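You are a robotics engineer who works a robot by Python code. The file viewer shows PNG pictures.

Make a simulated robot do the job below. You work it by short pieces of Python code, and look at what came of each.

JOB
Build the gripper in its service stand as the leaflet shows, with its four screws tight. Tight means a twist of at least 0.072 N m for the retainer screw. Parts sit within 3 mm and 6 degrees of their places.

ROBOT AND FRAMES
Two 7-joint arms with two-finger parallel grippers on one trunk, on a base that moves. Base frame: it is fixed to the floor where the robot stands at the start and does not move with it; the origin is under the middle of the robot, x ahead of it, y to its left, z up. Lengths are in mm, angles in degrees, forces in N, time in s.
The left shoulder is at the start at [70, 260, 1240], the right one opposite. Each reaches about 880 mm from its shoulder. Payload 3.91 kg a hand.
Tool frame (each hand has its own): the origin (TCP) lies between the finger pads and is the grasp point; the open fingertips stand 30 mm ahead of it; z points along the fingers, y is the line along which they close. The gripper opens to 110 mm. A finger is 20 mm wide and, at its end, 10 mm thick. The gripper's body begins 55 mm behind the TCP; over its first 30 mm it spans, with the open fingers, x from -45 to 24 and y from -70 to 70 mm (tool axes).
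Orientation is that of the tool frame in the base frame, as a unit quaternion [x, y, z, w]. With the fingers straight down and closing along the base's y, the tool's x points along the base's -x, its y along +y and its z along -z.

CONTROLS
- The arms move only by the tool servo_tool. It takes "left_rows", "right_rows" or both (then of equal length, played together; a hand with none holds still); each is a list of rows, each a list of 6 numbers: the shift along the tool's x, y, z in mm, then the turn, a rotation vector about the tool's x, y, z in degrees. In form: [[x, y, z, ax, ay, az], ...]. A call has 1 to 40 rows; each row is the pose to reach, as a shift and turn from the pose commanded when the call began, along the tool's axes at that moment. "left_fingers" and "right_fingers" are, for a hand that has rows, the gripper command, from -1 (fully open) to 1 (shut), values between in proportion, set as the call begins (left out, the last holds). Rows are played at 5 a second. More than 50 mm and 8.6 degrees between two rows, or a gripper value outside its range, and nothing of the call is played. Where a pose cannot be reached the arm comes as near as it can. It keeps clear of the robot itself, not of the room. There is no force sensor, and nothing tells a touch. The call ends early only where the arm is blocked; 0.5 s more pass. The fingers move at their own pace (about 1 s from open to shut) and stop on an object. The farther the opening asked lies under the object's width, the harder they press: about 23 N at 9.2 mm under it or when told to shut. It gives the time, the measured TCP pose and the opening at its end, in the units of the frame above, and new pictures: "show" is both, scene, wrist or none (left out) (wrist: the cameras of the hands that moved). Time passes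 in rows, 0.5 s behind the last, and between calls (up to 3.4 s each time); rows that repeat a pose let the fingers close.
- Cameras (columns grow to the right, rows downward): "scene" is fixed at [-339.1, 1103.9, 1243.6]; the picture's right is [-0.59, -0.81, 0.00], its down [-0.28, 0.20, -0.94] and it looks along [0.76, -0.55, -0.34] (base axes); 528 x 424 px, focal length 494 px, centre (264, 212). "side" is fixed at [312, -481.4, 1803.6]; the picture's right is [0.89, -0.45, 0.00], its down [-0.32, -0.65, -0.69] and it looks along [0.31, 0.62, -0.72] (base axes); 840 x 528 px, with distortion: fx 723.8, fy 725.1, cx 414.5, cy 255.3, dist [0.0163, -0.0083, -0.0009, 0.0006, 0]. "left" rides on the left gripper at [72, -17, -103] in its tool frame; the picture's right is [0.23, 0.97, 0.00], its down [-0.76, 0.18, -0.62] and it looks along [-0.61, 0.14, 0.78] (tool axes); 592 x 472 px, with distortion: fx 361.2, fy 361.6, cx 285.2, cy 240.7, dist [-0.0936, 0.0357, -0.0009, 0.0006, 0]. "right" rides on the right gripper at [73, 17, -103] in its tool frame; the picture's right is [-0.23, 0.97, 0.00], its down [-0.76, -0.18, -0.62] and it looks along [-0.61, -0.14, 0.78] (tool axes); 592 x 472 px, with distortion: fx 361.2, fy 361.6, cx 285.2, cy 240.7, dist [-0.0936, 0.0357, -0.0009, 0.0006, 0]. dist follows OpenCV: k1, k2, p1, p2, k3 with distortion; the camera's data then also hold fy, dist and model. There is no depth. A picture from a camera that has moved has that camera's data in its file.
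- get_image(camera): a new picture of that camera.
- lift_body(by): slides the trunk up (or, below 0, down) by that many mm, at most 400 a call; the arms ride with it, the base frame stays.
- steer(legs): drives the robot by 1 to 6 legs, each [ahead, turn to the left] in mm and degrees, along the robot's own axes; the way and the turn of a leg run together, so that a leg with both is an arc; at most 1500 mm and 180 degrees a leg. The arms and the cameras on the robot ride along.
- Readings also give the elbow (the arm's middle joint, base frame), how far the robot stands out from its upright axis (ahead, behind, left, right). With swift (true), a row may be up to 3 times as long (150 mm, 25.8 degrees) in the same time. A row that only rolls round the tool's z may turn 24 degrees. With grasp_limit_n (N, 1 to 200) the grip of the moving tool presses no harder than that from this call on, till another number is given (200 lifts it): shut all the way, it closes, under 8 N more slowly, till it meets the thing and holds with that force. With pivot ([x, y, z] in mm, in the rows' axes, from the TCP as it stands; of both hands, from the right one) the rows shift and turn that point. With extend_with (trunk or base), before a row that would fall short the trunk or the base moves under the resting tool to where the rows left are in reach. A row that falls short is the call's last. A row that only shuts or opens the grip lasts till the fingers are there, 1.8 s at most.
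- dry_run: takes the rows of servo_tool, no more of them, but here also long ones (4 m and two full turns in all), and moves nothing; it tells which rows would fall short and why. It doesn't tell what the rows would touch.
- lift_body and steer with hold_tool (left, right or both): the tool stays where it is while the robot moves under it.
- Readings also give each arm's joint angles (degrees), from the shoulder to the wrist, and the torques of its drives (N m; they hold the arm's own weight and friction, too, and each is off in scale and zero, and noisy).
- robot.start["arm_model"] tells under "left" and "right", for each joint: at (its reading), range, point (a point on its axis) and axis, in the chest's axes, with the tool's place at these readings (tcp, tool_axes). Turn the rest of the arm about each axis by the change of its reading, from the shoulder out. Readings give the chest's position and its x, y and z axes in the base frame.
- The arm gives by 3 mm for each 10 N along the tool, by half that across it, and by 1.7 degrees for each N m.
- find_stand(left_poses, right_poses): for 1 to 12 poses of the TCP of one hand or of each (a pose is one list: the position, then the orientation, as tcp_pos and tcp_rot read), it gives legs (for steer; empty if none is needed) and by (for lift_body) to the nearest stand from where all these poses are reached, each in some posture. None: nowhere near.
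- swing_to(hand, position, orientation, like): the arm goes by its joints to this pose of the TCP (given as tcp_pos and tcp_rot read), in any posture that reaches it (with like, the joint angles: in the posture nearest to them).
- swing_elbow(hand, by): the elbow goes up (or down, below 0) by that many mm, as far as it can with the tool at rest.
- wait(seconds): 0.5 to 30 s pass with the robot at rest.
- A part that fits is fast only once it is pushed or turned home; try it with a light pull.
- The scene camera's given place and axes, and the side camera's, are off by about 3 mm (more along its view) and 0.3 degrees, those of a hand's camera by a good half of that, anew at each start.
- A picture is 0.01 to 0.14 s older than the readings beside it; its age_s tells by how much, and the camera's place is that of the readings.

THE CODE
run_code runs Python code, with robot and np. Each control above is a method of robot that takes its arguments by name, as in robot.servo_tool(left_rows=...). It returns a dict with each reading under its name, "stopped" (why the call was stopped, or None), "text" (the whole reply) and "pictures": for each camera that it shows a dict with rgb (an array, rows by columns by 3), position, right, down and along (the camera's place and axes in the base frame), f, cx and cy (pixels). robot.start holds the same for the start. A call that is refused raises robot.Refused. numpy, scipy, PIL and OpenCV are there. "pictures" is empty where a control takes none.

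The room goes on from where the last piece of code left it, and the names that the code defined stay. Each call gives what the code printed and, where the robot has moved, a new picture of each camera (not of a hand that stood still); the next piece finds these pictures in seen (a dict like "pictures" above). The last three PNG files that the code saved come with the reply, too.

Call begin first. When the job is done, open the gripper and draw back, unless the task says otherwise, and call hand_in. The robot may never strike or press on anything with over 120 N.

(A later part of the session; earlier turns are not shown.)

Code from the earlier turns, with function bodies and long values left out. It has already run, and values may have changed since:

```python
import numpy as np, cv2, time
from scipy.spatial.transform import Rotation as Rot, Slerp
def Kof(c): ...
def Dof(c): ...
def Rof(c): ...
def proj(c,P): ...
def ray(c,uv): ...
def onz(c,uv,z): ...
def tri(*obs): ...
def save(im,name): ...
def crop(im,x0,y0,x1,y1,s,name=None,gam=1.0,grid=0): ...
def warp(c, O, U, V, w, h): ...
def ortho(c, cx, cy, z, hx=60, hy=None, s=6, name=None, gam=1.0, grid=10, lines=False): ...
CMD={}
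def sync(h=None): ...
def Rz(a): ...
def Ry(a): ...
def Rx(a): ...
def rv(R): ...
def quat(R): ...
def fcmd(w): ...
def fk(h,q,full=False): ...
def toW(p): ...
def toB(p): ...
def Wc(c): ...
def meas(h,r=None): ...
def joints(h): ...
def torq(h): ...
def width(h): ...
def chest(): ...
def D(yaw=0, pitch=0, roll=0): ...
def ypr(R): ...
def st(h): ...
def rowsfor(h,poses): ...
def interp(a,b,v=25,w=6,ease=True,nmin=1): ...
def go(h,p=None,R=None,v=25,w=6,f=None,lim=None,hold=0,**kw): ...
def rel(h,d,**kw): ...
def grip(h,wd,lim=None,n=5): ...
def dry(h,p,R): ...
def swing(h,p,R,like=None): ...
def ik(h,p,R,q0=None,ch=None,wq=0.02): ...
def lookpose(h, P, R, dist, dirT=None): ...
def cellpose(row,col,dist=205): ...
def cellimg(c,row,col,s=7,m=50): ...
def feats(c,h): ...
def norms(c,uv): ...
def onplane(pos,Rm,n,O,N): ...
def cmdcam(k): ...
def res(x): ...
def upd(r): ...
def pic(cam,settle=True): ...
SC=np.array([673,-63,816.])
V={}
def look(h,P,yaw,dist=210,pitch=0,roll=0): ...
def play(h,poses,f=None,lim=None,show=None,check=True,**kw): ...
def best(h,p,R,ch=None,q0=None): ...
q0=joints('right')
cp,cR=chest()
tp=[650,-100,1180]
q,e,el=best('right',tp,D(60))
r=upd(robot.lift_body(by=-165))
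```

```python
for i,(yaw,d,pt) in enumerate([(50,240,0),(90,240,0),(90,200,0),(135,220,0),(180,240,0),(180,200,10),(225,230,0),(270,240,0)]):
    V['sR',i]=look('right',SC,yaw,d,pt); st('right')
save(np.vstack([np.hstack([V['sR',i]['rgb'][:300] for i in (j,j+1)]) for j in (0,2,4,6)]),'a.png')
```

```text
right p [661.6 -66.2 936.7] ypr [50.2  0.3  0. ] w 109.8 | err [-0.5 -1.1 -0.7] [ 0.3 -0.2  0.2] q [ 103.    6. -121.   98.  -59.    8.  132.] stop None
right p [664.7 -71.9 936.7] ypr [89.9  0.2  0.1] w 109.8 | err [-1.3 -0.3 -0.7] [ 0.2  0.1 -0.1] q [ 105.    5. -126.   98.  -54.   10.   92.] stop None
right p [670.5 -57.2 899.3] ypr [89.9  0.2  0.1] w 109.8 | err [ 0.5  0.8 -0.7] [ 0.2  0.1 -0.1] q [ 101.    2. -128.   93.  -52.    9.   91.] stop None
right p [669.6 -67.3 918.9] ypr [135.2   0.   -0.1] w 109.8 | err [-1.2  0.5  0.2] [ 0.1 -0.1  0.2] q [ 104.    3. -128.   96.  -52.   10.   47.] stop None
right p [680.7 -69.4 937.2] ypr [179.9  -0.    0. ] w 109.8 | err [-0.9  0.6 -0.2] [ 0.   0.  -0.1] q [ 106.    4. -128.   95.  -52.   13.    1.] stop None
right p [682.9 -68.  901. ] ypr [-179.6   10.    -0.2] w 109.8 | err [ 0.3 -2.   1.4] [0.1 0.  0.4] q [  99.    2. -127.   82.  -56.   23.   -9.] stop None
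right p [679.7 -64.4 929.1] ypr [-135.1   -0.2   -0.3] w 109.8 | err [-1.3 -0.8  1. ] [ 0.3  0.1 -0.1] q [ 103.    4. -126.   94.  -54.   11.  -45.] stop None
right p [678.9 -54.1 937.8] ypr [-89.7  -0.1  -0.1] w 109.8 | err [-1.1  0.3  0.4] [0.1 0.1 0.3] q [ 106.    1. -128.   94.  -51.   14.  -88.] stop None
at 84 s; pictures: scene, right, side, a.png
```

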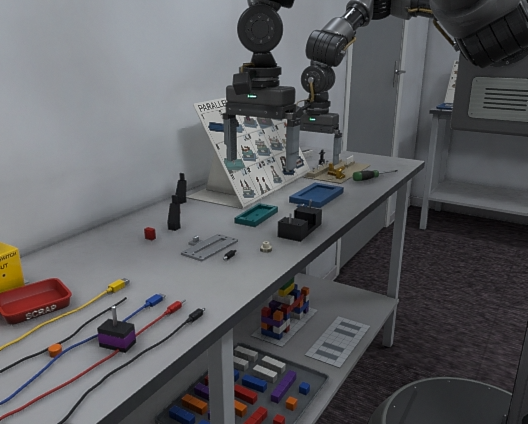

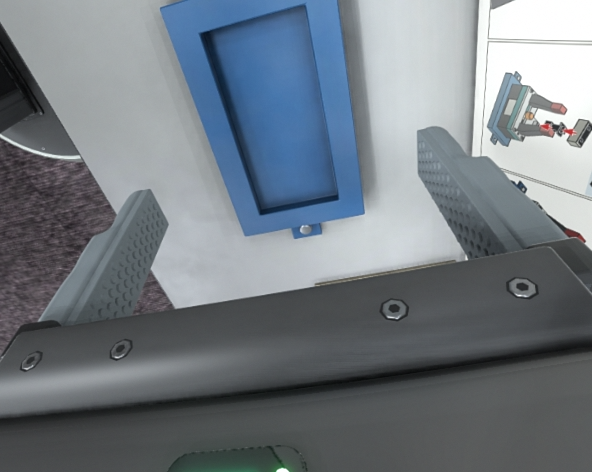

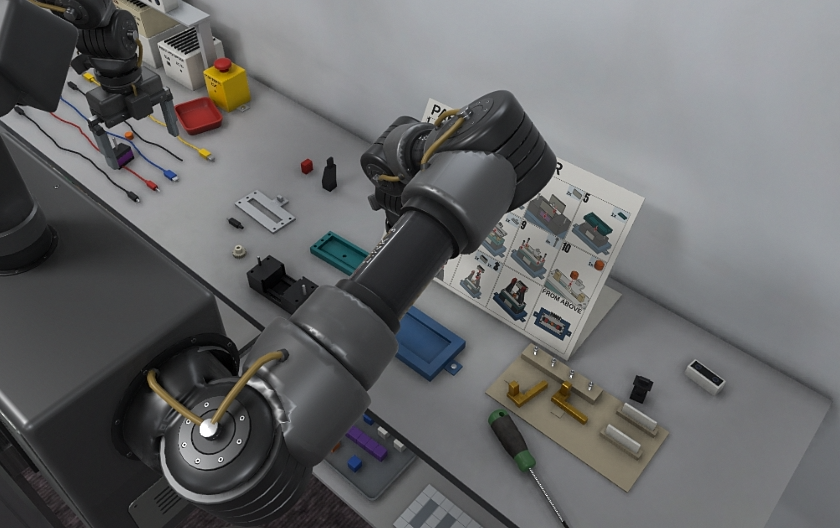

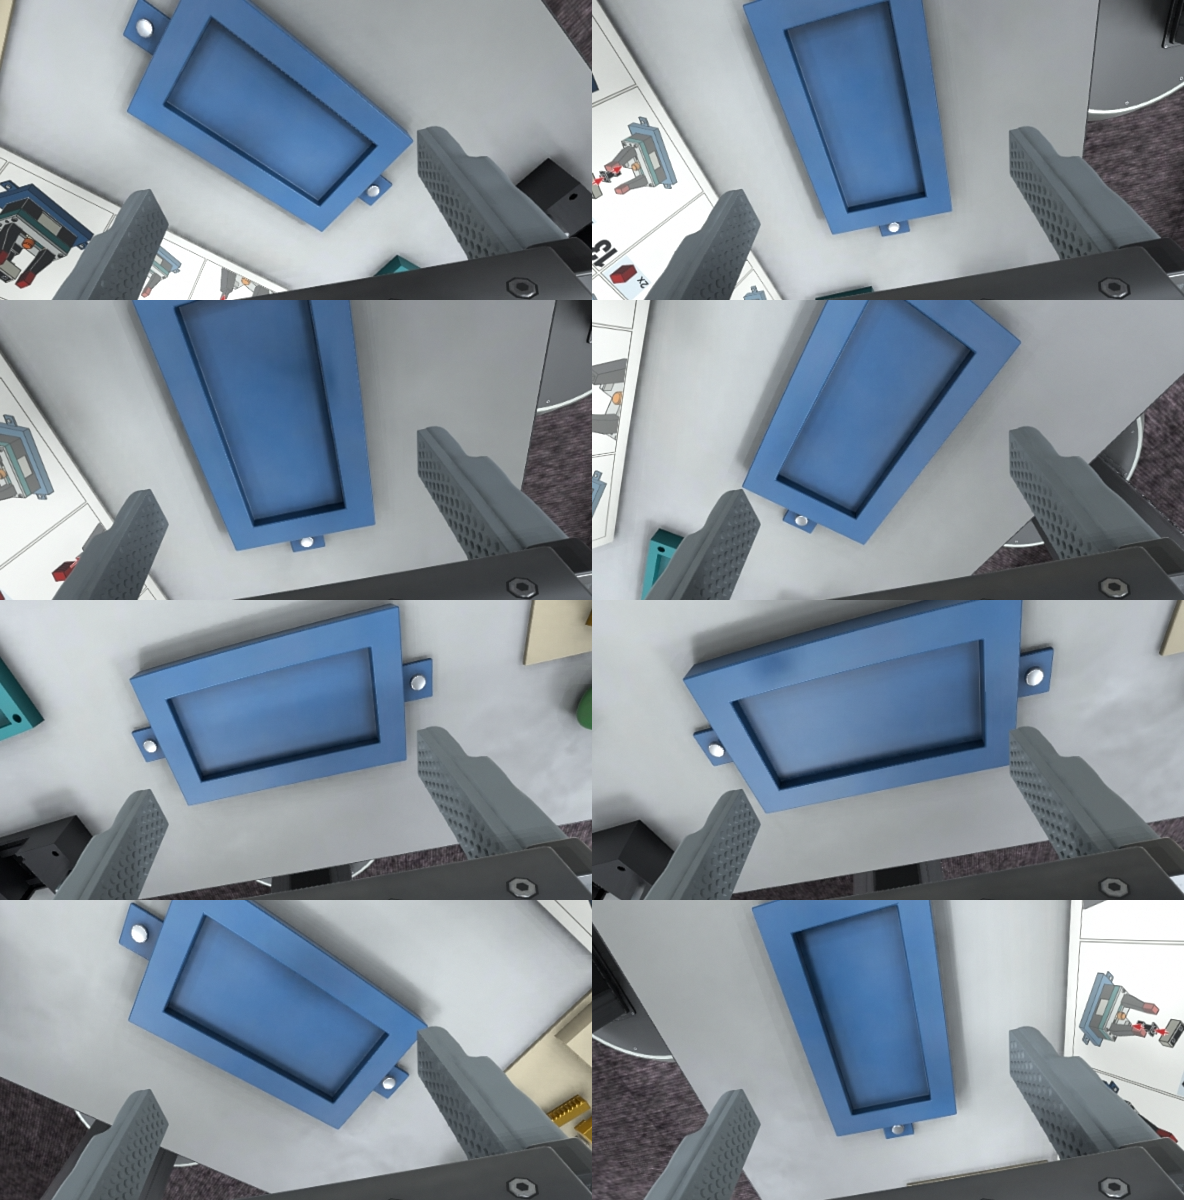

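```python
lib4=r'''
from scipy.ndimage import map_coordinates, gaussian_filter
MOUNT={'left':np.zeros(6),'right':np.zeros(6)}   # tool-frame shift, rotvec(deg)
def camfix(c,m=None,dp=None):
    n=c.get('name')
    d=dict(c); R=Rof(c); pos=np.array(c['position'],float)
    if n in('left','right'):
        m=MOUNT[n] if m is None else m; T=c['tool'][1]
        pos=pos+T@m[:3]; R=R@Rot.from_rotvec(T@m[3:],degrees=True).as_matrix().T
    elif n in MOUNT:
        m=MOUNT[n] if m is None else m
        pos=pos+m[:3]; R=R@Rot.from_rotvec(m[3:],degrees=True).as_matrix().T
    if dp is not None: pos=pos+dp
    d['position']=pos; d['right'],d['down'],d['along']=R; d['name0']=n or c.get('name0'); d['name']=None
    return d
class M:
    """edges: sampled curves; solids: convex bodies"""
    def __init__(s): s.E=[]; s.S=[]; s.C=[]; s.R=np.eye(3); s.t=np.zeros(3)
    def at(s,t,R=None):
        s.t=np.array(t,float); s.R=np.eye(3) if R is None else (Rz(R) if np.isscalar(R) else R); return s
    def X(s,P): return np.array(P,float)@s.R.T+s.t
    def line(s,a,b,n=10):
        a=np.array(a,float);b=np.array(b,float); u=np.linspace(.08,.92,n)[:,None]
        s.E.append((s.X(a+u*(b-a)),np.tile(s.R@(b-a)/(np.linalg.norm(b-a)+1e-9),(n,1)))); return s
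    def poly(s,pts,z,n=10):
        for i in range(len(pts)): s.line([*pts[i],z],[*pts[(i+1)%len(pts)],z],n)
    def rect(s,x0,x1,y0,y1,z,n=10): s.poly([(x0,y0),(x1,y0),(x1,y1),(x0,y1)],z,n)
    def circ(s,x,y,r,z,n=20):
        a=np.arange(n)*2*np.pi/n
        s.E.append((s.X(np.c_[x+r*np.cos(a),y+r*np.sin(a),np.full(n,z)]),np.c_[-np.sin(a),np.cos(a),0*a]@s.R.T))
    def hs(s,N,d):
        N=np.array(N,float)@s.R.T; s.S.append((N,np.array(d,float)+N@s.t))
    def solid(s,x0,x1,y0,y1,z0,z1):
        x0,x1=sorted((x0,x1));y0,y1=sorted((y0,y1))
        s.hs(np.r_[np.eye(3),-np.eye(3)],[x1,y1,z1,-x0,-y0,-z0])
    def box(s,x0,x1,y0,y1,z0,z1,n=10,bottom=True,solid=True):
        if solid: s.solid(x0,x1,y0,y1,z0,z1)
        s.rect(x0,x1,y0,y1,z1,n)
        if bottom: s.rect(x0,x1,y0,y1,z0,n)
        for x in(x0,x1):
            for y in(y0,y1): s.line([x,y,z0],[x,y,z1],max(3,n//2))
    def hull(s,P):
        from scipy.spatial import ConvexHull
        e=ConvexHull(np.array(P,float)).equations; s.hs(e[:,:3],-e[:,3])
    def cyl(s,x,y,r,z0,z1,n=20,top=True,bottom=True,ns=8):
        a=np.arange(16)*np.pi/8; N=np.r_[np.c_[np.cos(a),np.sin(a),0*a],[[0,0,1],[0,0,-1]]]
        s.hs(N,np.r_[N[:16,:2]@[x,y]+r*.98,z1,-z0])
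        if top: s.circ(x,y,r,z1,n)
        if bottom: s.circ(x,y,r,z0,n)
        if ns: s.C.append((s.X([x,y,z0]),s.X([x,y,z1]),r,ns))
    def pts(s,cp):
        P=[e[0] for e in s.E];T=[e[1] for e in s.E]
        for a,b,r,n in s.C:
            ax=(b-a)/np.linalg.norm(b-a); v=cp-a; v=v-ax*(v@ax); d=np.linalg.norm(v); v/=d; w=np.cross(ax,v); cs=min(r/d,1); sn=np.sqrt(1-cs*cs)
            u=np.linspace(.1,.9,n)[:,None]
            for sg in(1,-1): P.append(a+u*(b-a)+r*(cs*v+sg*sn*w)); T.append(np.tile(ax,(n,1)))
        return np.vstack(P),np.vstack(T)
    def vis(s,cp,P,eps=.12):
        ok=np.ones(len(P),bool); Dv=P-cp
        for N,d in s.S:
            den=Dv@N.T; num=(d-eps)-N@cp
            with np.errstate(divide='ignore',invalid='ignore'): t=num/den
            tin=np.where(den<0,t,-np.inf).max(1); tout=np.where(den>0,t,np.inf).min(1)
            ok&=~((tin<tout)&(tin<1)&(tout>0))
        return ok
BODY={'right':[(0,330),(60,318),(556,240),(592,232),(592,472),(0,472)],'left':[(0,235),(25,255),(552,332),(592,345),(592,472),(0,472)]}
def fingers_model(m,c):
    if 'tool' not in c: return
    p,R=c['tool']; w=c['w']/2; m.at(p,R)
    for sg in(1,-1):
        m.solid(-11.5,11.5,sg*(w-.3),sg*(w+12),-60,31.5); m.solid(-12,12,sg*w,sg*(w+18),-60,8)
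    m.at([0,0,0])
def visible(m,c,P):
    uv=proj(c,P); H,W=c['rgb'].shape[:2]
    ok=(uv[:,0]>4)&(uv[:,0]<W-5)&(uv[:,1]>4)&(uv[:,1]<H-5)&m.vis(c['position'],P)
    n=c.get('name0') or c.get('name')
    if n in BODY:
        g=M(); fingers_model(g,c); ok&=g.vis(c['position'],P)
        mk=np.zeros((H,W),np.uint8); cv2.fillPoly(mk,[np.array(BODY[n])-[0,4]],1)
        ok&=mk[np.clip(uv[:,1],0,H-1).astype(int),np.clip(uv[:,0],0,W-1).astype(int)]==0
    return uv,ok
def prep(c):
    if '_f' not in c:
        f=c['rgb'].astype(np.float32); f=255*(f/255)**0.75
        c['_f']=np.stack([gaussian_filter(f[...,k],.5) for k in range(3)],-1)
    return c['_f']
def edges(f,uv,tn,rad,thr):
    nn=np.c_[-tn[:,1],tn[:,0]]; ts=np.arange(-rad-1,rad+1.01,.25); prof=0
    for o in(-1,0,1):
        Q=uv[:,None]+nn[:,None]*ts[None,:,None]+tn[:,None]*o
        prof=prof+np.stack([map_coordinates(f[...,k],[Q[...,1],Q[...,0]],order=1,mode='nearest') for k in range(3)],-1)/3
    g=np.linalg.norm(prof[:,4:]-prof[:,:-4],axis=2)/np.sqrt(3); t=ts[2:-2]
    g=gaussian_filter(g,[0,1])
    pk=np.zeros_like(g,bool); pk[:,1:-1]=(g[:,1:-1]>=g[:,2:])&(g[:,1:-1]>g[:,:-2])
    sc=np.where(pk,g,0)*np.exp(-.5*(t/(rad*.8))**2); i=sc.argmax(1).clip(1,len(t)-2); r=np.arange(len(i))
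    a,b,cc=g[r,i-1],g[r,i],g[r,i+1]; off=.5*(a-cc)/np.minimum(a-2*b+cc,-1e-6)
    d=t[i]+np.clip(off,-1,1)*.25; ok=(sc[r,i]>0)&(b>thr)
    return uv+nn*d[:,None],nn,np.where(ok,np.minimum(b/(3*thr),1),0)
def fit(fn,par,free,views,rads=(6,4,2.5,1.5,1.5),sigp=.6,mount=False,thr=3,prior={},verbose=True):
    """fn(par,view)->M ; free: names"""
    par=dict(par); nv=len(views); nf=len(free); names=sorted({v['name'] for v in views}) if mount else []
    x=np.r_[[par[k] for k in free],np.zeros(3*nv),*[MOUNT.get(n,np.zeros(6)) for n in names]]; par0=dict(par)
    for v in views: prep(v)
    def un(x):
        p=dict(par); p.update(zip(free,x[:nf])); ms={n:x[nf+3*nv+6*i:nf+3*nv+6*i+6] for i,n in enumerate(names)}
        return p,[camfix(v,ms.get(v['name']),x[nf+3*i:nf+3*i+3]) for i,v in enumerate(views)]
    for rad in rads:
        p,cs=un(x); obs=[]
        for c in cs:
            m=fn(p,c); P,T=m.pts(c['position']); uv,ok=visible(m,c,P)
            tn=proj(c,P+T*.3)-uv; ln=np.linalg.norm(tn,axis=1); ok&=ln>.08; tn/=ln[:,None]+1e-9
            idx=np.where(ok)[0]
            if len(idx)==0: obs.append((idx,np.zeros((0,2)),np.zeros((0,2)),np.zeros(0))); continue
            q,nn,w=edges(c['_f'],uv[idx],tn[idx],rad,thr); k=w>0; obs.append((idx[k],q[k],nn[k],w[k]))
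        def data(x):
            p,cs=un(x); out=[]
            for c,(idx,q,nn,w) in zip(cs,obs):
                P,_=fn(p,c).pts(c['position']); out.append(((proj(c,P[idx])-q)*nn).sum(1))
            return np.concatenate(out)
        wv=np.concatenate([o[3] for o in obs])
        sg=np.r_[[prior.get(k,50.) for k in free],np.full(3*nv,sigp),*[([1.7]*3+[.2]*3 if n in('left','right') else [4]*3+[.3]*3) for n in names]]
        x0=np.r_[[par0[k] for k in free],np.zeros(len(x)-nf)]
        r0=data(x); J=np.stack([(data(x+np.eye(len(x))[i]*.02)-r0)/.02 for i in range(len(x))],1); dx=np.zeros(len(x))
        for it in range(12):
            r=r0+J@dx; W=wv/(1+(r/max(.35,rad/4))**2)/(1.0**2)
            A=J.T@(J*W[:,None])+np.diag(1/sg**2); dx=np.linalg.solve(A,-J.T@(W*r0)-(x-x0)/sg**2)
        x=x+dx
    p,cs=un(x); sd=np.sqrt(np.diag(np.linalg.inv(A))); r=data(x)
    if verbose: print(' '.join('%s=%.2f(%.2f)'%(k,p[k],sd[i]) for i,k in enumerate(free)),'| n',len(r),'med %.2f'%np.median(abs(r)))
    info={'dp':x[nf:nf+3*nv].reshape(-1,3),'mount':{n:x[nf+3*nv+6*i:nf+3*nv+6*i+6] for i,n in enumerate(names)},'cams':cs,'sd':dict(zip(free,sd))}
    return p,info
def over(c,m,s=4,box=None,name=None,gam=.75,pad=15,col=(255,0,0),maxw=None):
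    if c.get('name'): c=camfix(c)
    P,T=m.pts(c['position']); uv,ok=visible(m,c,P); H,W=c['rgb'].shape[:2]
    if box is None:
        u=uv[ok] if ok.any() else np.array([[0,0],[W,H]]); box=[max(0,u[:,0].min()-pad),max(0,u[:,1].min()-pad),min(W,u[:,0].max()+pad),min(H,u[:,1].max()+pad)]
    box=[int(b) for b in box]
    if maxw: s=min(s,maxw/max(box[2]-box[0],box[3]-box[1]))
    im=crop(c,*box,s,gam=gam)
    for u in uv[ok]:
        q=((u-box[:2]+.5)*s-.5); cv2.circle(im,(int(round(q[0]*4)),int(round(q[1]*4))),5,col,-1,cv2.LINE_AA,2)
    if name: save(im,name)
    return im
def tile(ims,name=None,nc=2):
    rows=[ims[i:i+nc] for i in range(0,len(ims),nc)]; out=[]
    for r in rows:
        h=max(i.shape[0] for i in r); out.append(np.hstack([np.pad(i,((0,h-i.shape[0]+4),(0,4),(0,0))) for i in r]))
    w=max(o.shape[1] for o in out); im=np.vstack([np.pad(o,((0,0),(0,w-o.shape[1]),(0,0))) for o in out])
    if name: save(im,name)
    return im
'''
open('lib4.py','w').write(lib4); exec(lib4)
def stand(p,c=None,m=None):
    m=m or M(); m.at([p['x'],p['y'],0],p['a']); a,b,ia,ib,zt,zf=p['hx'],p['hy'],p['ix'],p['iy'],p['zt'],p['zf']
    m.box(-a,a,-b,b,p['z0'],zt,n=14,solid=False); m.rect(-ia,ia,-ib,ib,zt,14); m.rect(-ia,ia,-ib,ib,zf,14)
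    m.solid(-a,a,-b,b,p['z0'],zf)
    for s in(1,-1): m.solid(s*ia,s*a,-b,b,p['z0'],zt); m.solid(-a,a,s*ib,s*b,p['z0'],zt)
    return m
ps=dict(x=673,y=-63,a=0,hx=46,hy=79,ix=29,iy=62,zt=816,zf=810,z0=800)
vs=[V['sR',i] for i in range(8)]
t=time.time()
ps,info=fit(stand,ps,['x','y','a','hx','hy','ix','iy','zt','zf','z0'],vs,rads=(9,7,5,3,2,1.5),mount=True); print(time.time()-t,info['dp'].round(1),info['mount'])
tile([over(c,stand(ps),2.3) for c in info['cams'][0:8:2]],'a.png');
```

```text
x=674.25(0.24) y=-64.08(0.24) a=0.36(0.20) hx=46.68(0.52) hy=80.05(0.88) ix=30.17(0.34) iy=63.22(0.69) zt=816.55(2.58) zf=816.41(2.58) z0=816.71(2.58) | n 1731 med 0.17
4.166048526763916 [[-1.   0.6  0.4]
 [-0.4  0.1  0.7]
 [ 0.2 -1.  -0.4]
 [ 0.5  1.1 -0.3]
 [ 0.8  0.6 -0.9]
 [-0.  -0.   0.2]
 [-0.2 -0.7  0.9]
 [ 0.2 -0.8 -0.6]] {'right': array([-0.24321129,  1.13170908,  0.02855516, -0.21248688, -0.0776032 , -0.03640007])}
at 84 s; pictures: a.png
```

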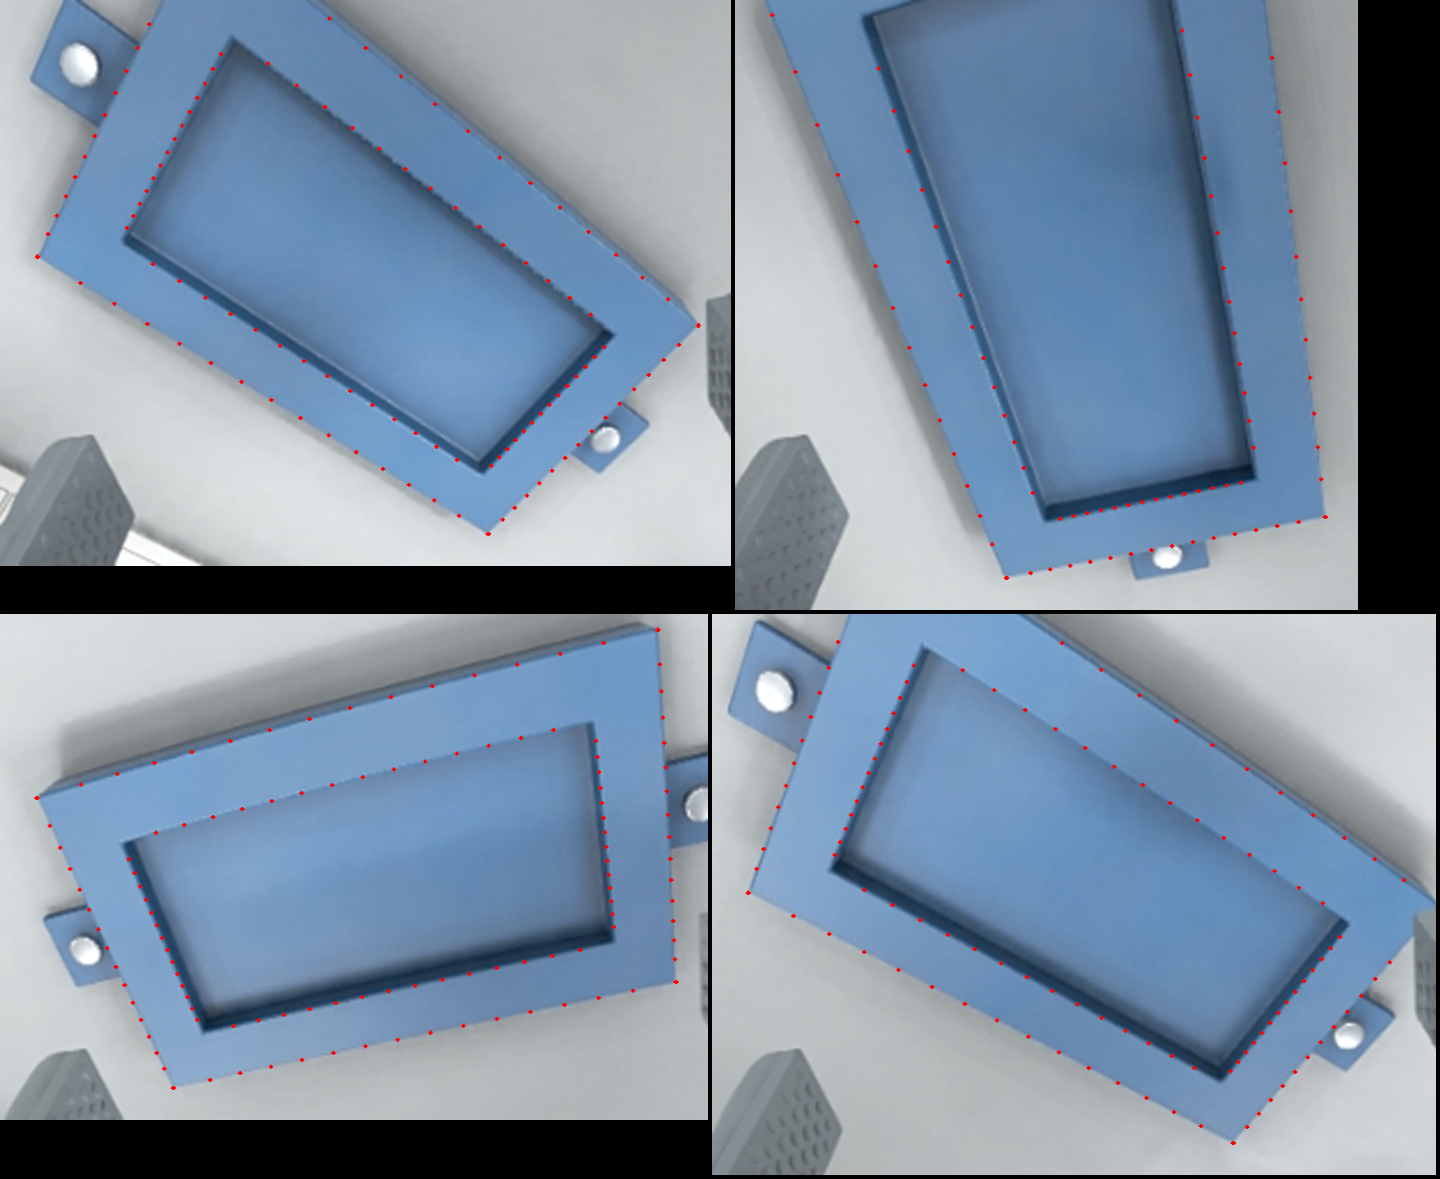

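```python
for i,(yaw,d,pt,ro) in enumerate([(270,230,25,0),(225,230,-25,0),(180,220,-25,0),(135,230,20,-15),(90,220,28,0)]):
    try:
        V['sR',8+i]=look('right',SC,yaw,d,pt,ro); st('right')
    except RuntimeError as e: print(e)
vs=[V[k] for k in V if k[0]=='sR']
ps.update(zf=810.5,z0=800.5)
ps,info=fit(stand,ps,['x','y','a','hx','hy','ix','iy','zt','zf','z0'],vs,rads=(4,3,2,1.5,1.5),mount=True,prior={'zf':2,'z0':2}); print(info['dp'].round(1),info['mount'])
tile([over(c,stand(ps),2.3) for c in info['cams'][-4:]],'a.png');
```

```text
right p [677.5 -11.  915.8] ypr [-90.1  24.7   0.1] w 109.8 | err [-1.5 -0.1  0.4] [ 0.3 -0.1 -0.1] q [  97.  -23. -130.   64.  -79.   22.  -98.] stop None
right p [646.2 -95.4 921. ] ypr [-135.   -25.1   -0.4] w 109.8 | err [-0.9  2.   1.2] [0.3 0.2 0.1] q [  91.   26. -112.  119.  -51.  -26.  -50.] stop None
right p [629.7 -66.7 909.4] ypr [-179.9  -25.2   -0.2] w 109.8 | err [-1.5  1.3 -0.5] [ 0.1 -0.2  0.2] q [  96.    3. -118.  118.  -73.  -31.   25.] stop None
right p [ 676.5 -117.4  914.7] ypr [135.1  20.1 -15.1] w 109.8 | err [-1.1 -0.5  0.2] [ 0.1 -0.1  0. ] q [  86.   31. -103.   99.  -54.    7.   26.] stop None
right p [ 668.8 -112.5  906. ] ypr [90.4 27.8 -0.3] w 109.8 | err [0.8 0.3 0.2] [-0.2 -0.2  0.2] q [ 80.  34. -96. 103. -54.   0.  66.] stop None
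x=674.42(0.19) y=-63.97(0.19) a=0.32(0.17) hx=46.83(0.33) hy=79.97(0.55) ix=30.14(0.21) iy=63.16(0.44) zt=816.94(0.58) zf=808.53(0.61) z0=798.75(0.79) | n 1957 med 0.22
[[-0.9  0.9  0.2]
 [-0.5  0.3  0.4]
 [ 0.2 -1.  -0.4]
 [ 0.5  0.8 -0.1]
 [ 0.9  0.5 -0.7]
 [-0.  -0.1  0.3]
 [-0.2 -0.7  0.7]
 [ 0.3 -0.7 -0.8]
 [-0.7  0.1  0.9]
 [-0.3  0.1 -0.4]
 [ 1.   0.1  0.1]
 [-0.5 -0.2  0.1]
 [ 0.1 -0.1  0.1]] {'right': array([-0.02211016,  0.89354244, -0.22352782, -0.23324405, -0.13775549, -0.02575531])}
at 97 s; pictures: scene, right, side, a.png
```

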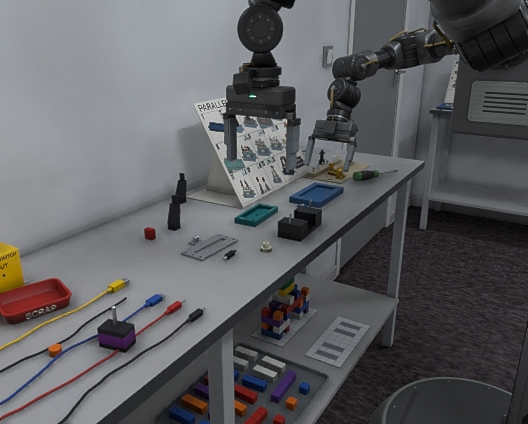

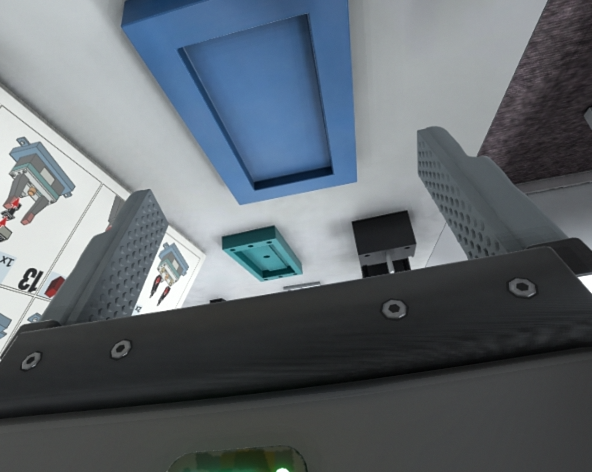

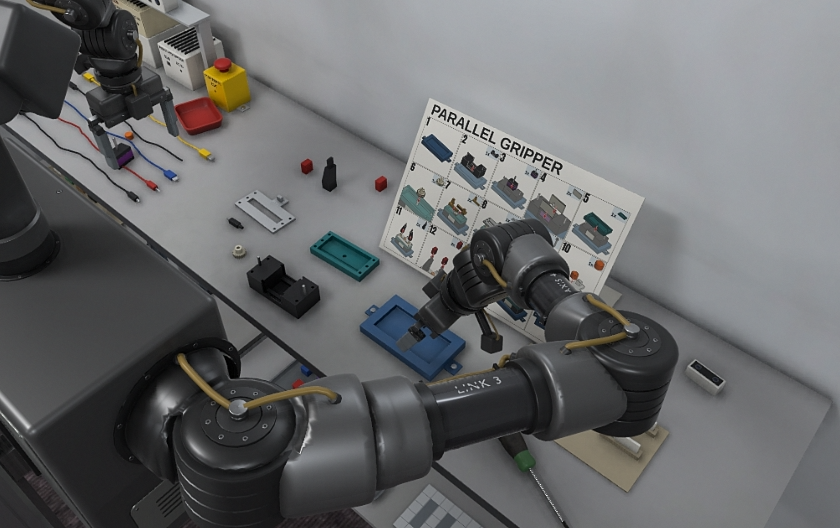

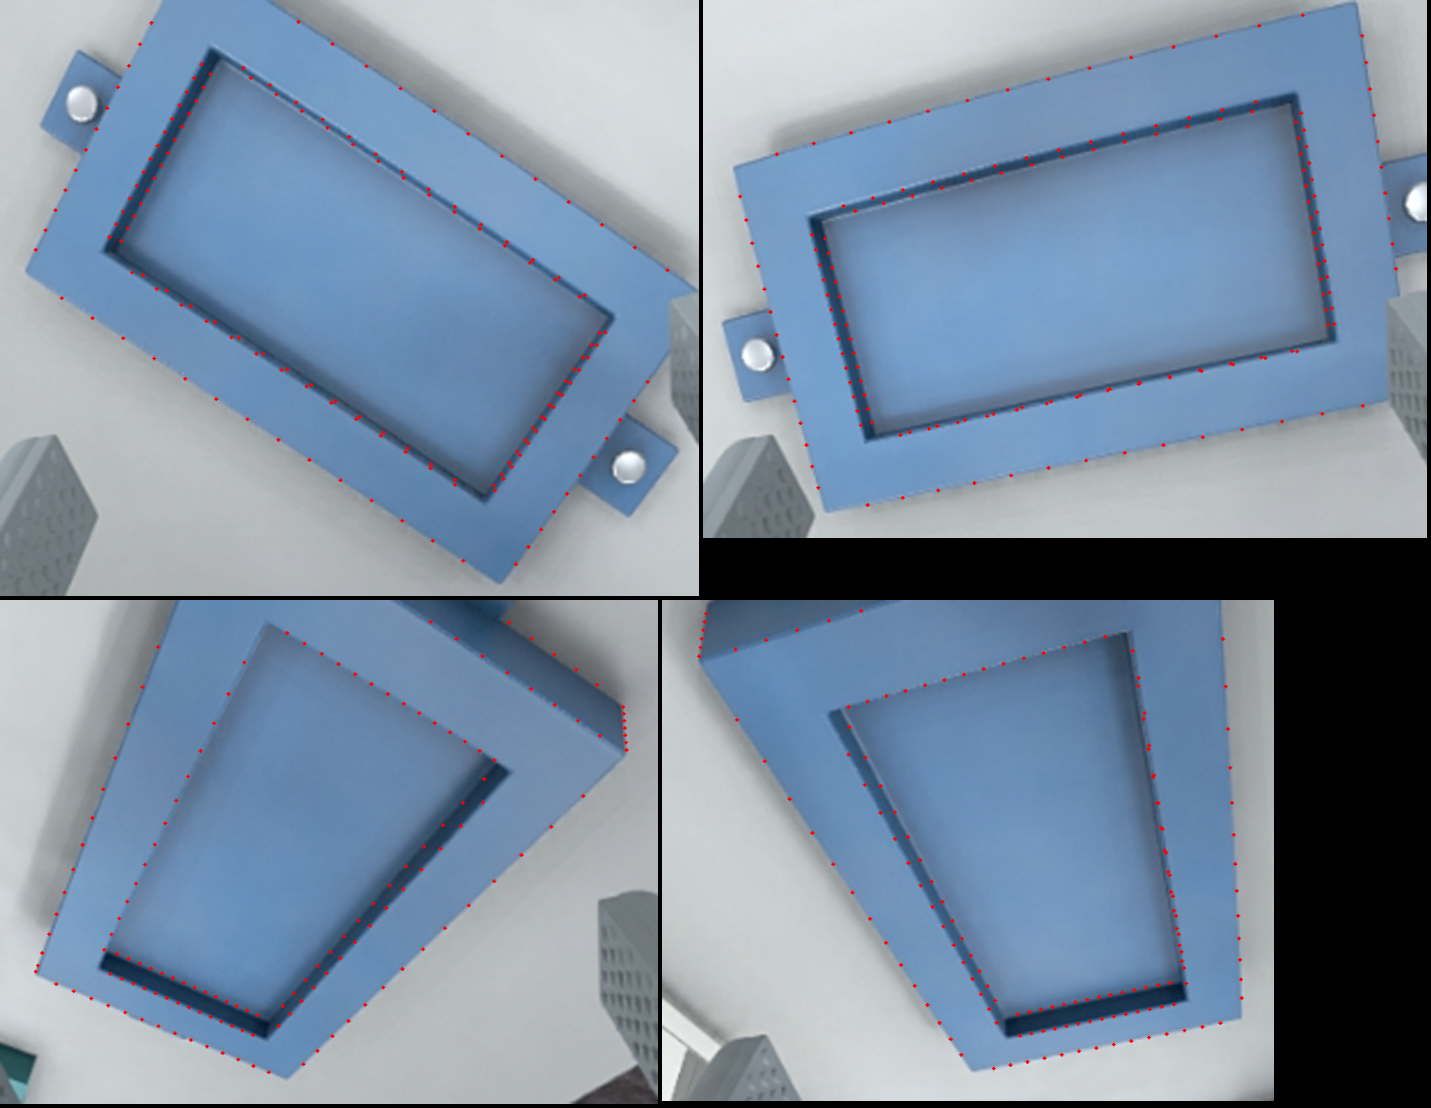

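```python
MOUNT['right']=info['mount']['right']
go('right',[680,-250,960],D(90))
L_=[('rack',[725,-310,810],180,200,0),('rack',[725,-310,810],90,200,0),('screw',[785,-300,820],30,190,10),('cover',[765,-440,820],90,190,0),('cover',[765,-440,820],30,190,10),('cover',[765,-440,820],180,190,0)]
for i,(n,P,yaw,d,pt) in enumerate(L_):
    try:
        V[n,i]=look('right',P,yaw,d,pt); st('right')
    except RuntimeError as e: print(e)
ims=[crop(V[n[0],i],100,0,470,260,2) for i,n in enumerate(L_) if (n[0],i) in V]
tile(ims,'a.png');
```

```text
right p [ 717.9 -311.9  894.2] ypr [-179.9    0.1   -0.2] w 109.8 | err [-2.1  1.1  0.2] [0.2 0.1 0.1] q [  98.   34. -126.   90.  -58.    7.  -34.] stop None
right p [ 720.9 -304.6  892.9] ypr [90.2  0.  -0.3] w 109.8 | err [-1.1  0.4 -1.1] [ 0.  -0.3  0.2] q [  91.   36. -111.   88.  -70.    2.   52.] stop None
right p [ 778.7 -300.8  893.7] ypr [30.  10.3  0.2] w 109.8 | err [-1.2 -0.2 -1.3] [ 0.3 -0.2  0.1] q [  85.   37. -100.   79.  -67.   -4.  102.] stop None
right p [ 763.1 -430.7  893.8] ypr [90.   0.2 -0.1] w 109.8 | err [ 0.1  0.9 -0.9] [ 0.2 -0.1  0. ] q [  94.   40. -121.   67.  -64.   14.   30.] stop None
right p [ 759.6 -440.3  893.4] ypr [29.9 10.2  0.1] w 109.8 | err [-0.3  0.3 -1.6] [ 0.2 -0.1 -0.1] q [  86.   50. -102.   75.  -64.    2.   86.] stop None
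right p [ 756.  -440.1  894.3] ypr [180.  -0.   0.] w 109.8 | err [-0.6  1.9 -0.4] [ 0. -0. -0.] q [  96.   40. -125.   69.  -62.   15.  -59.] stop None
at 120 s; pictures: scene, right, side, a.png
```

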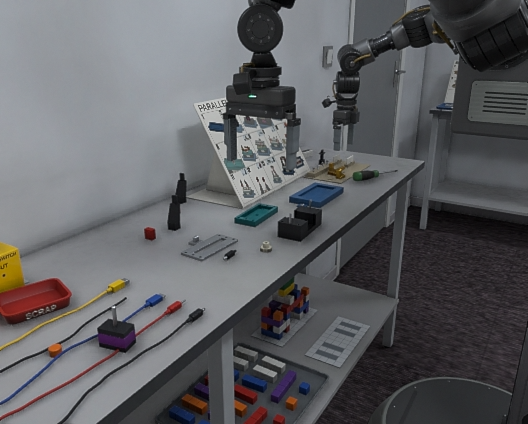

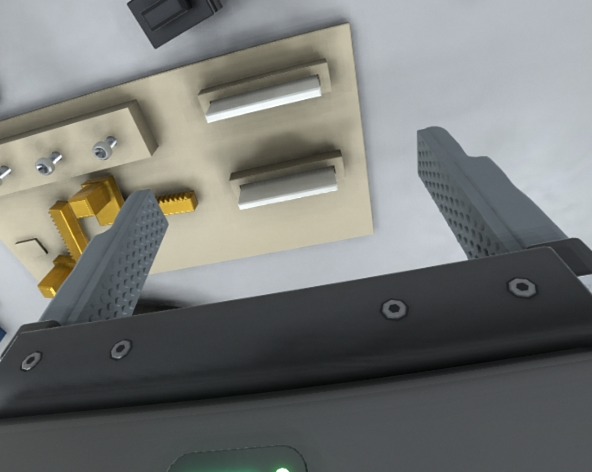

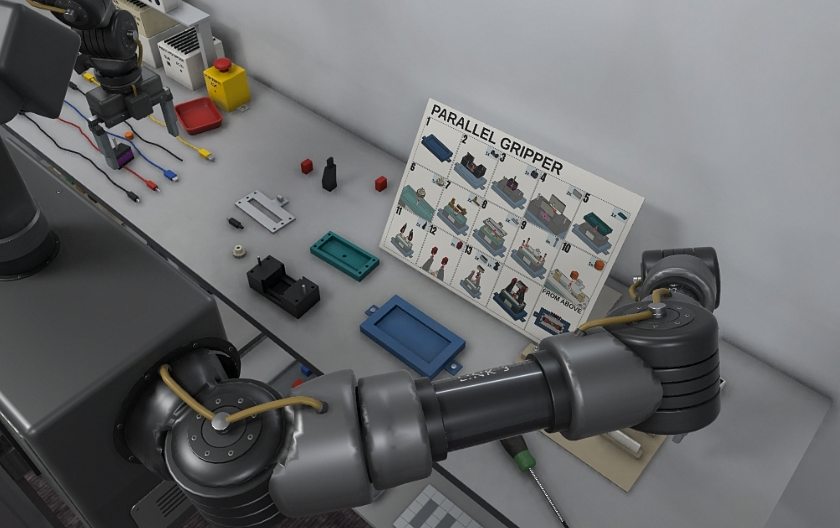

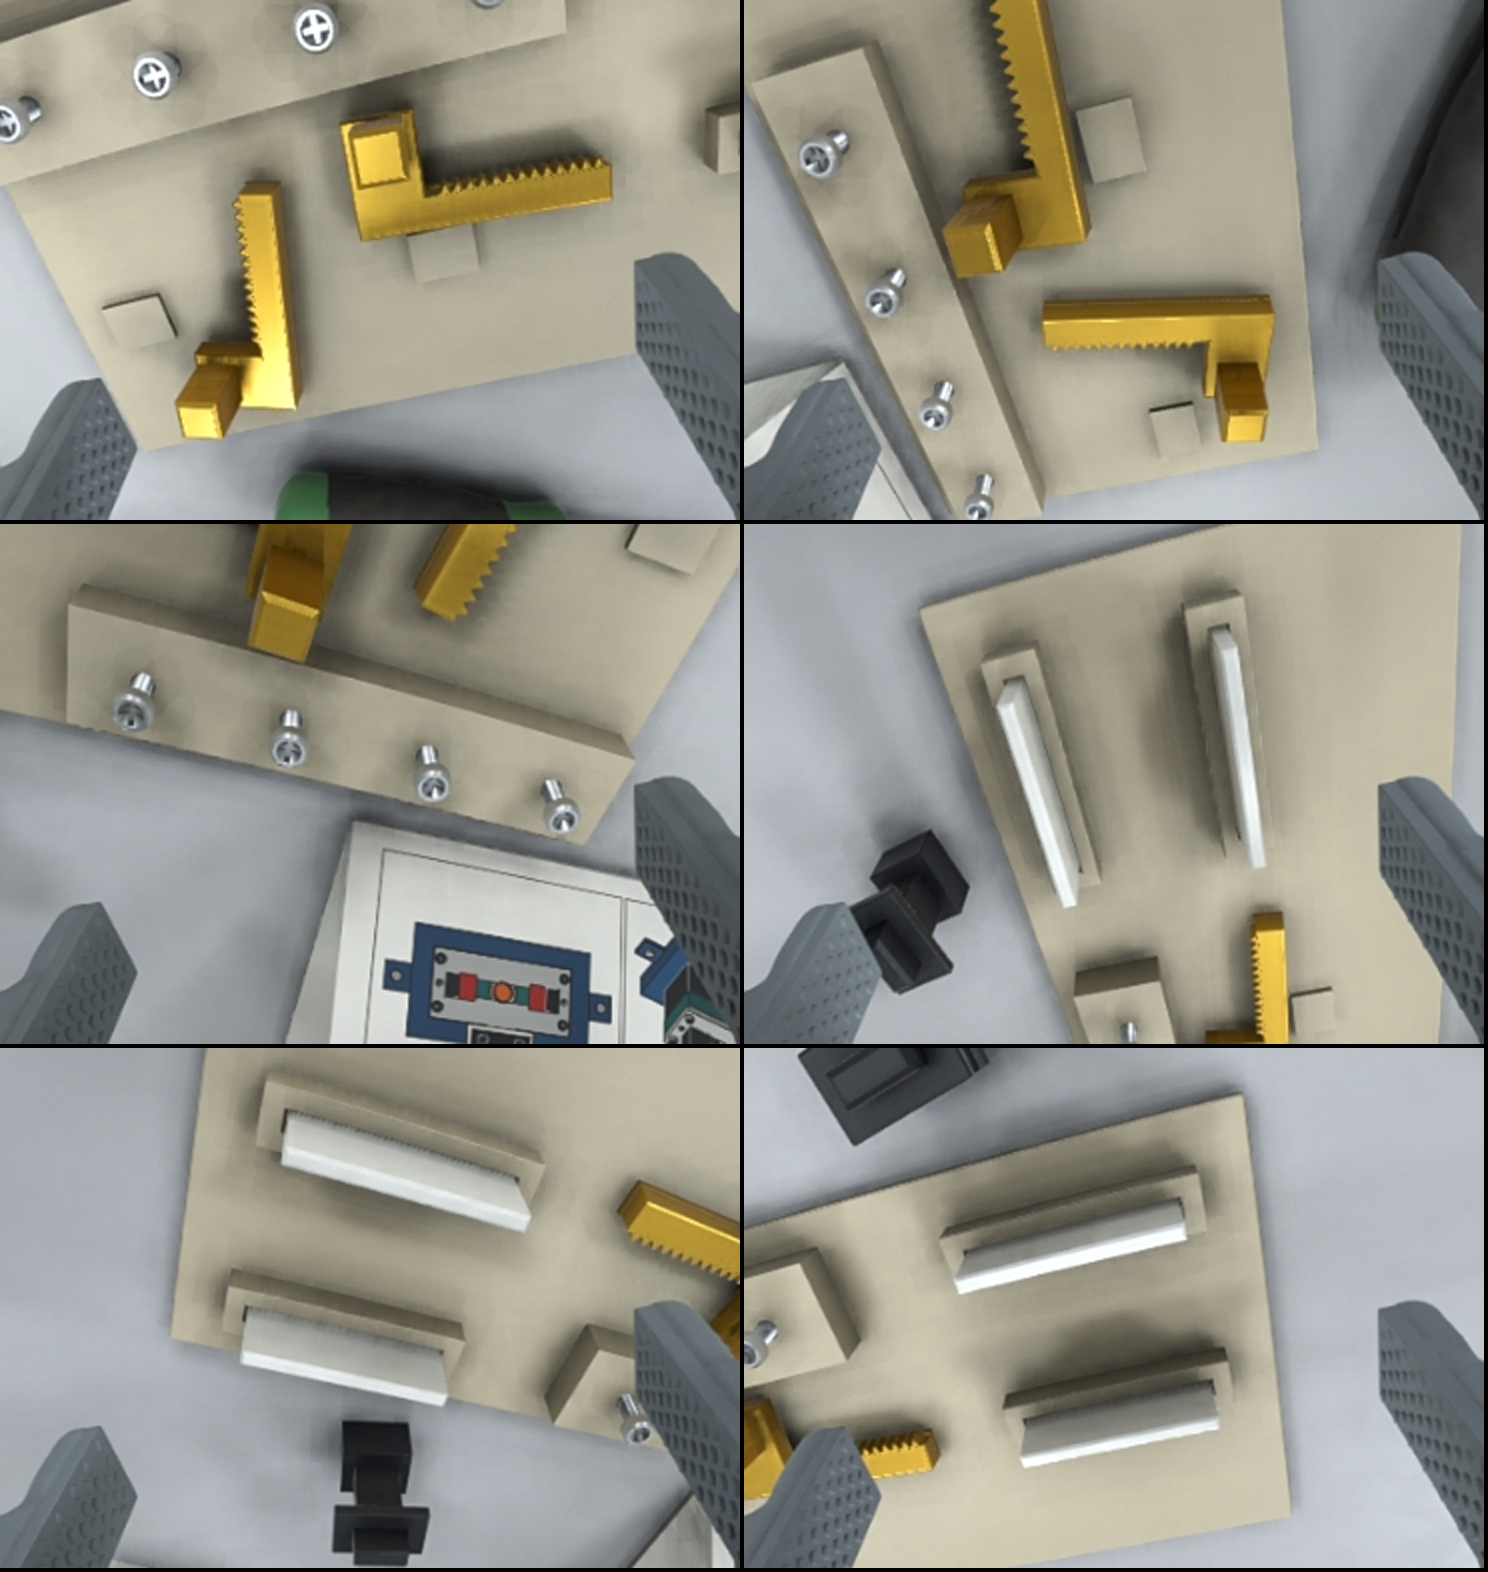

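```python
go('right',[700,-450,1000],D(180))
sync('left')
go('left',[640,200,1020],D(-90)); st('left')
for i,(yaw,d,pt,ro) in enumerate([(-90,240,0,0),(-90,220,28,0),(-45,230,0,0),(-135,230,20,15),(-180,240,0,0),(-180,220,-20,0),(-225,230,0,0),(-270,240,0,0)]):
    try:
        V['sL',i]=look('left',SC,yaw,d,pt,ro); st('left')
    except RuntimeError as e: print(e)
vs=[V[k] for k in V if k[0] in('sR','sL')]
ps,info=fit(stand,ps,['x','y','a','hx','hy','ix','iy','zt','zf','z0'],vs,rads=(5,4,3,2,2),mount=True,prior={'zf':2,'z0':2}); print(info['dp'].round(1)[13:],info['mount'])
tile([over(c,stand(ps),2.3) for c in info['cams'][-2:]],'a.png');
```

```text
DRY left hand would fall short: row 11, 12, 13 (row 11: joint 1, 2 at its end (1 is at the shoulder); short by 19.0 mm and 0.0 degrees; another posture of the arm reaches the last pose; with extend_with the robot looks for a place from which the rows are in reach)
Traceback (most recent call last):
  File "code25", line 4, in <module>
    go('left',[640,200,1020],D(-90)); st('left')
    ~~^^^^^^^^^^^^^^^^^^^^^^^^^^^^^^
RuntimeError: dry
at 122 s; pictures: scene, right, side
```

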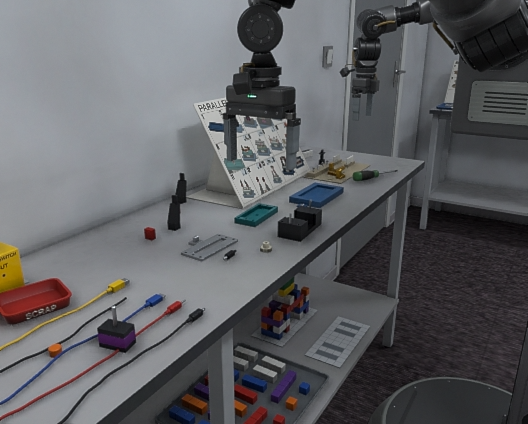

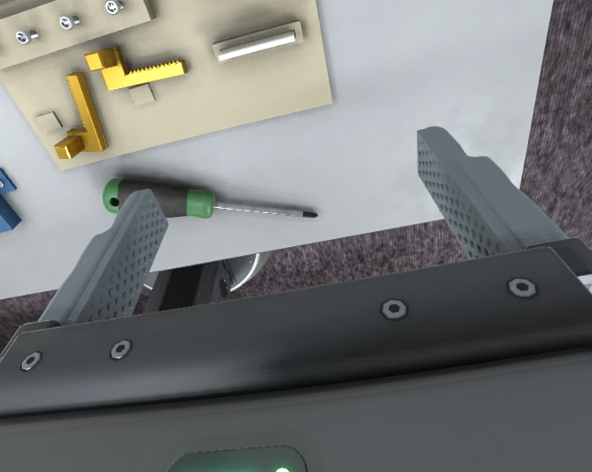

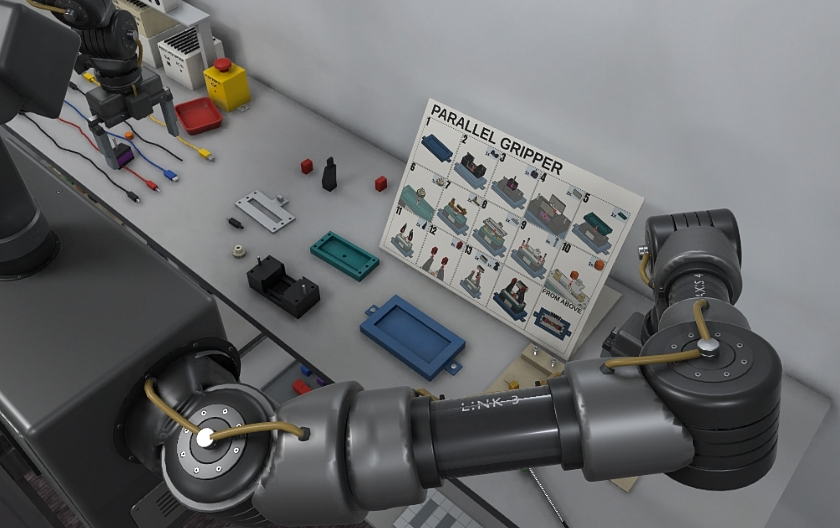

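```python
tp=[620,400,1120]
q,e,el=best('left',tp,D(-90),q0=[110,30,-120,100,-60,10,60]); print(q.round(0),e,el)
q0=joints('left'); cp,cR=chest(); print(q0)
for s in np.linspace(0,1,9):
    a,B,pts=fk('left',q0+(q-q0)*s,True); print((cp+cR@a).round(0),ypr(cR@B).round(0),(cp+cR@pts[3]).round(0))
```

```text
[ 137.   49. -133.  113.  -75.   25.   56.] 0.001111967623679799 [ 422.51781677  535.87057981 1423.59415275]
[-30.4 128.1  17.6 127.3 -56.   14.9  57.3]
[ 548.  438. 1055.] [-90.  -0.  -0.] [ 375.  555. 1438.]
[ 516.  501. 1064.] [-76.   5.   3.] [ 287.  596. 1416.]
[ 493.  514. 1040.] [-66.  14.   2.] [ 234.  624. 1358.]
[ 496.  486. 1006.] [-63.  23.  -3.] [ 227.  639. 1289.]
[520. 434. 987.] [-66.  30.  -7.] [ 265.  640. 1238.]
[551. 382. 989.] [-74.  32.  -8.] [ 328.  628. 1224.]
[ 579.  352. 1011.] [-84.  27.  -6.] [ 391.  605. 1257.]
[ 603.  357. 1052.] [-90.  16.  -4.] [ 429.  574. 1330.]
[ 620.  400. 1120.] [-90.   0.   0.] [ 423.  536. 1424.]
at 122 s; pictures: none, as the robot has not moved
```

```python
swing('left',tp,D(-90),like=q); st('left')
go('left',[640,200,1020],D(-90)); st('left')
for i,(yaw,d,pt,ro) in enumerate([(-90,240,0,0),(-90,220,28,0),(-45,230,0,0),(-135,230,20,15),(-180,240,0,0),(-180,220,-20,0),(-225,230,0,0),(-270,240,0,0)]):
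    try:
        V['sL',i]=look('left',SC,yaw,d,pt,ro); st('left')
    except RuntimeError as e: print(e)
vs=[V[k] for k in V if k[0] in('sR','sL')]
ps,info=fit(stand,ps,['x','y','a','hx','hy','ix','iy','zt','zf','z0'],vs,rads=(5,4,3,2,2),mount=True,prior={'zf':2,'z0':2}); print(info['dp'].round(1)[13:],info['mount'])
tile([over(c,stand(ps),2.3) for c in info['cams'][-2:]],'a.png');
```

```text
left p [ 619.6  401.5 1119.5] ypr [-90.    0.3   0. ] w 109.8 | err [-0.4  1.5 -0.5] [-0.3 -0.   0. ] q [ 137.   50. -134.  113.  -74.   25.   56.] stop None
left p [ 640.5  200.  1020.6] ypr [-90.   -0.1  -0.1] w 109.8 | err [0.5 0.  0.6] [0.1 0.1 0. ] q [ 115.   25. -121.  115.  -63.   12.   86.] stop None
left p [665.9 -50.6 939.5] ypr [-90.   -0.1  -0.1] w 109.8 | err [-0.1  2.8  2.1] [0.1 0.1 0. ] q [ 101.  -12. -118.   79.  -62.   16.   92.] stop None
left p [668.9 -12.9 905.8] ypr [-90.1  27.8   0.3] w 109.8 | err [ 0.9 -0.6  0.4] [ 0.2 -0.2  0. ] q [  91.   12. -114.   95.  -39.    2.   82.] stop None
left p [665.5 -61.8 928.3] ypr [-44.8  -0.1  -0. ] w 109.8 | err [1.1 1.1 0.2] [0.1 0.1 0.2] q [  95.  -13. -111.   73.  -70.   11.  132.] stop None
left p [678.8  -8.2 913.2] ypr [-134.9   19.8   14.9] w 109.8 | err [ 0.5  0.3 -0.9] [ 0.2 -0.1  0. ] q [  97.    8. -122.   92.  -34.   12.   44.] stop None
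left p [684.7 -56.  938. ] ypr [180.    0.    0.2] w 109.8 | err [2.1 0.  0.6] [-0.2  0.  -0. ] q [ 103.  -15. -124.   74.  -57.   22.    2.] stop None
left p [638.1 -58.3 912.4] ypr [-179.9  -19.8    0.1] w 109.8 | err [-2.4 -0.3 -1.1] [-0.1  0.2  0.1] q [  99.  -15. -118.   94.  -65.  -13.   19.] stop None
left p [680.6 -63.  928.2] ypr [135.    0.1   0.1] w 109.8 | err [-1.   0.1  0.1] [-0.   0.2  0. ] q [ 101.  -16. -122.   72.  -58.   20.  -45.] stop None
left p [680.4 -73.2 936.7] ypr [90.   0.2  0.1] w 109.8 | err [ 0.4 -0.6 -0.7] [0.2 0.1 0. ] q [ 101.  -17. -122.   70.  -60.   21.  -90.] stop None
x=674.16(0.15) y=-63.81(0.15) a=0.27(0.13) hx=46.94(0.24) hy=80.20(0.41) ix=30.18(0.16) iy=63.30(0.33) zt=816.57(0.48) zf=808.43(0.50) z0=798.15(0.64) | n 3237 med 0.22
[[-0.7 -0.7 -0.6]
 [ 0.1  0.4  0.1]
 [ 1.4 -0.7 -0. ]
 [ 0.5  0.1 -0.2]
 [-0.5 -0.3  0.3]
 [ 1.4 -0.1  0.5]
 [ 0.1  0.2 -0.2]
 [ 0.5 -0.6  0.3]] {'left': array([ 0.93194602, -0.63785892,  0.51332799,  0.04346966, -0.09416488, -0.02406041]), 'right': array([-0.04881169,  0.93266471, -0.39090325, -0.246159  , -0.11943677,  0.02916626])}
at 154 s; pictures: scene, left, side, a.png
```

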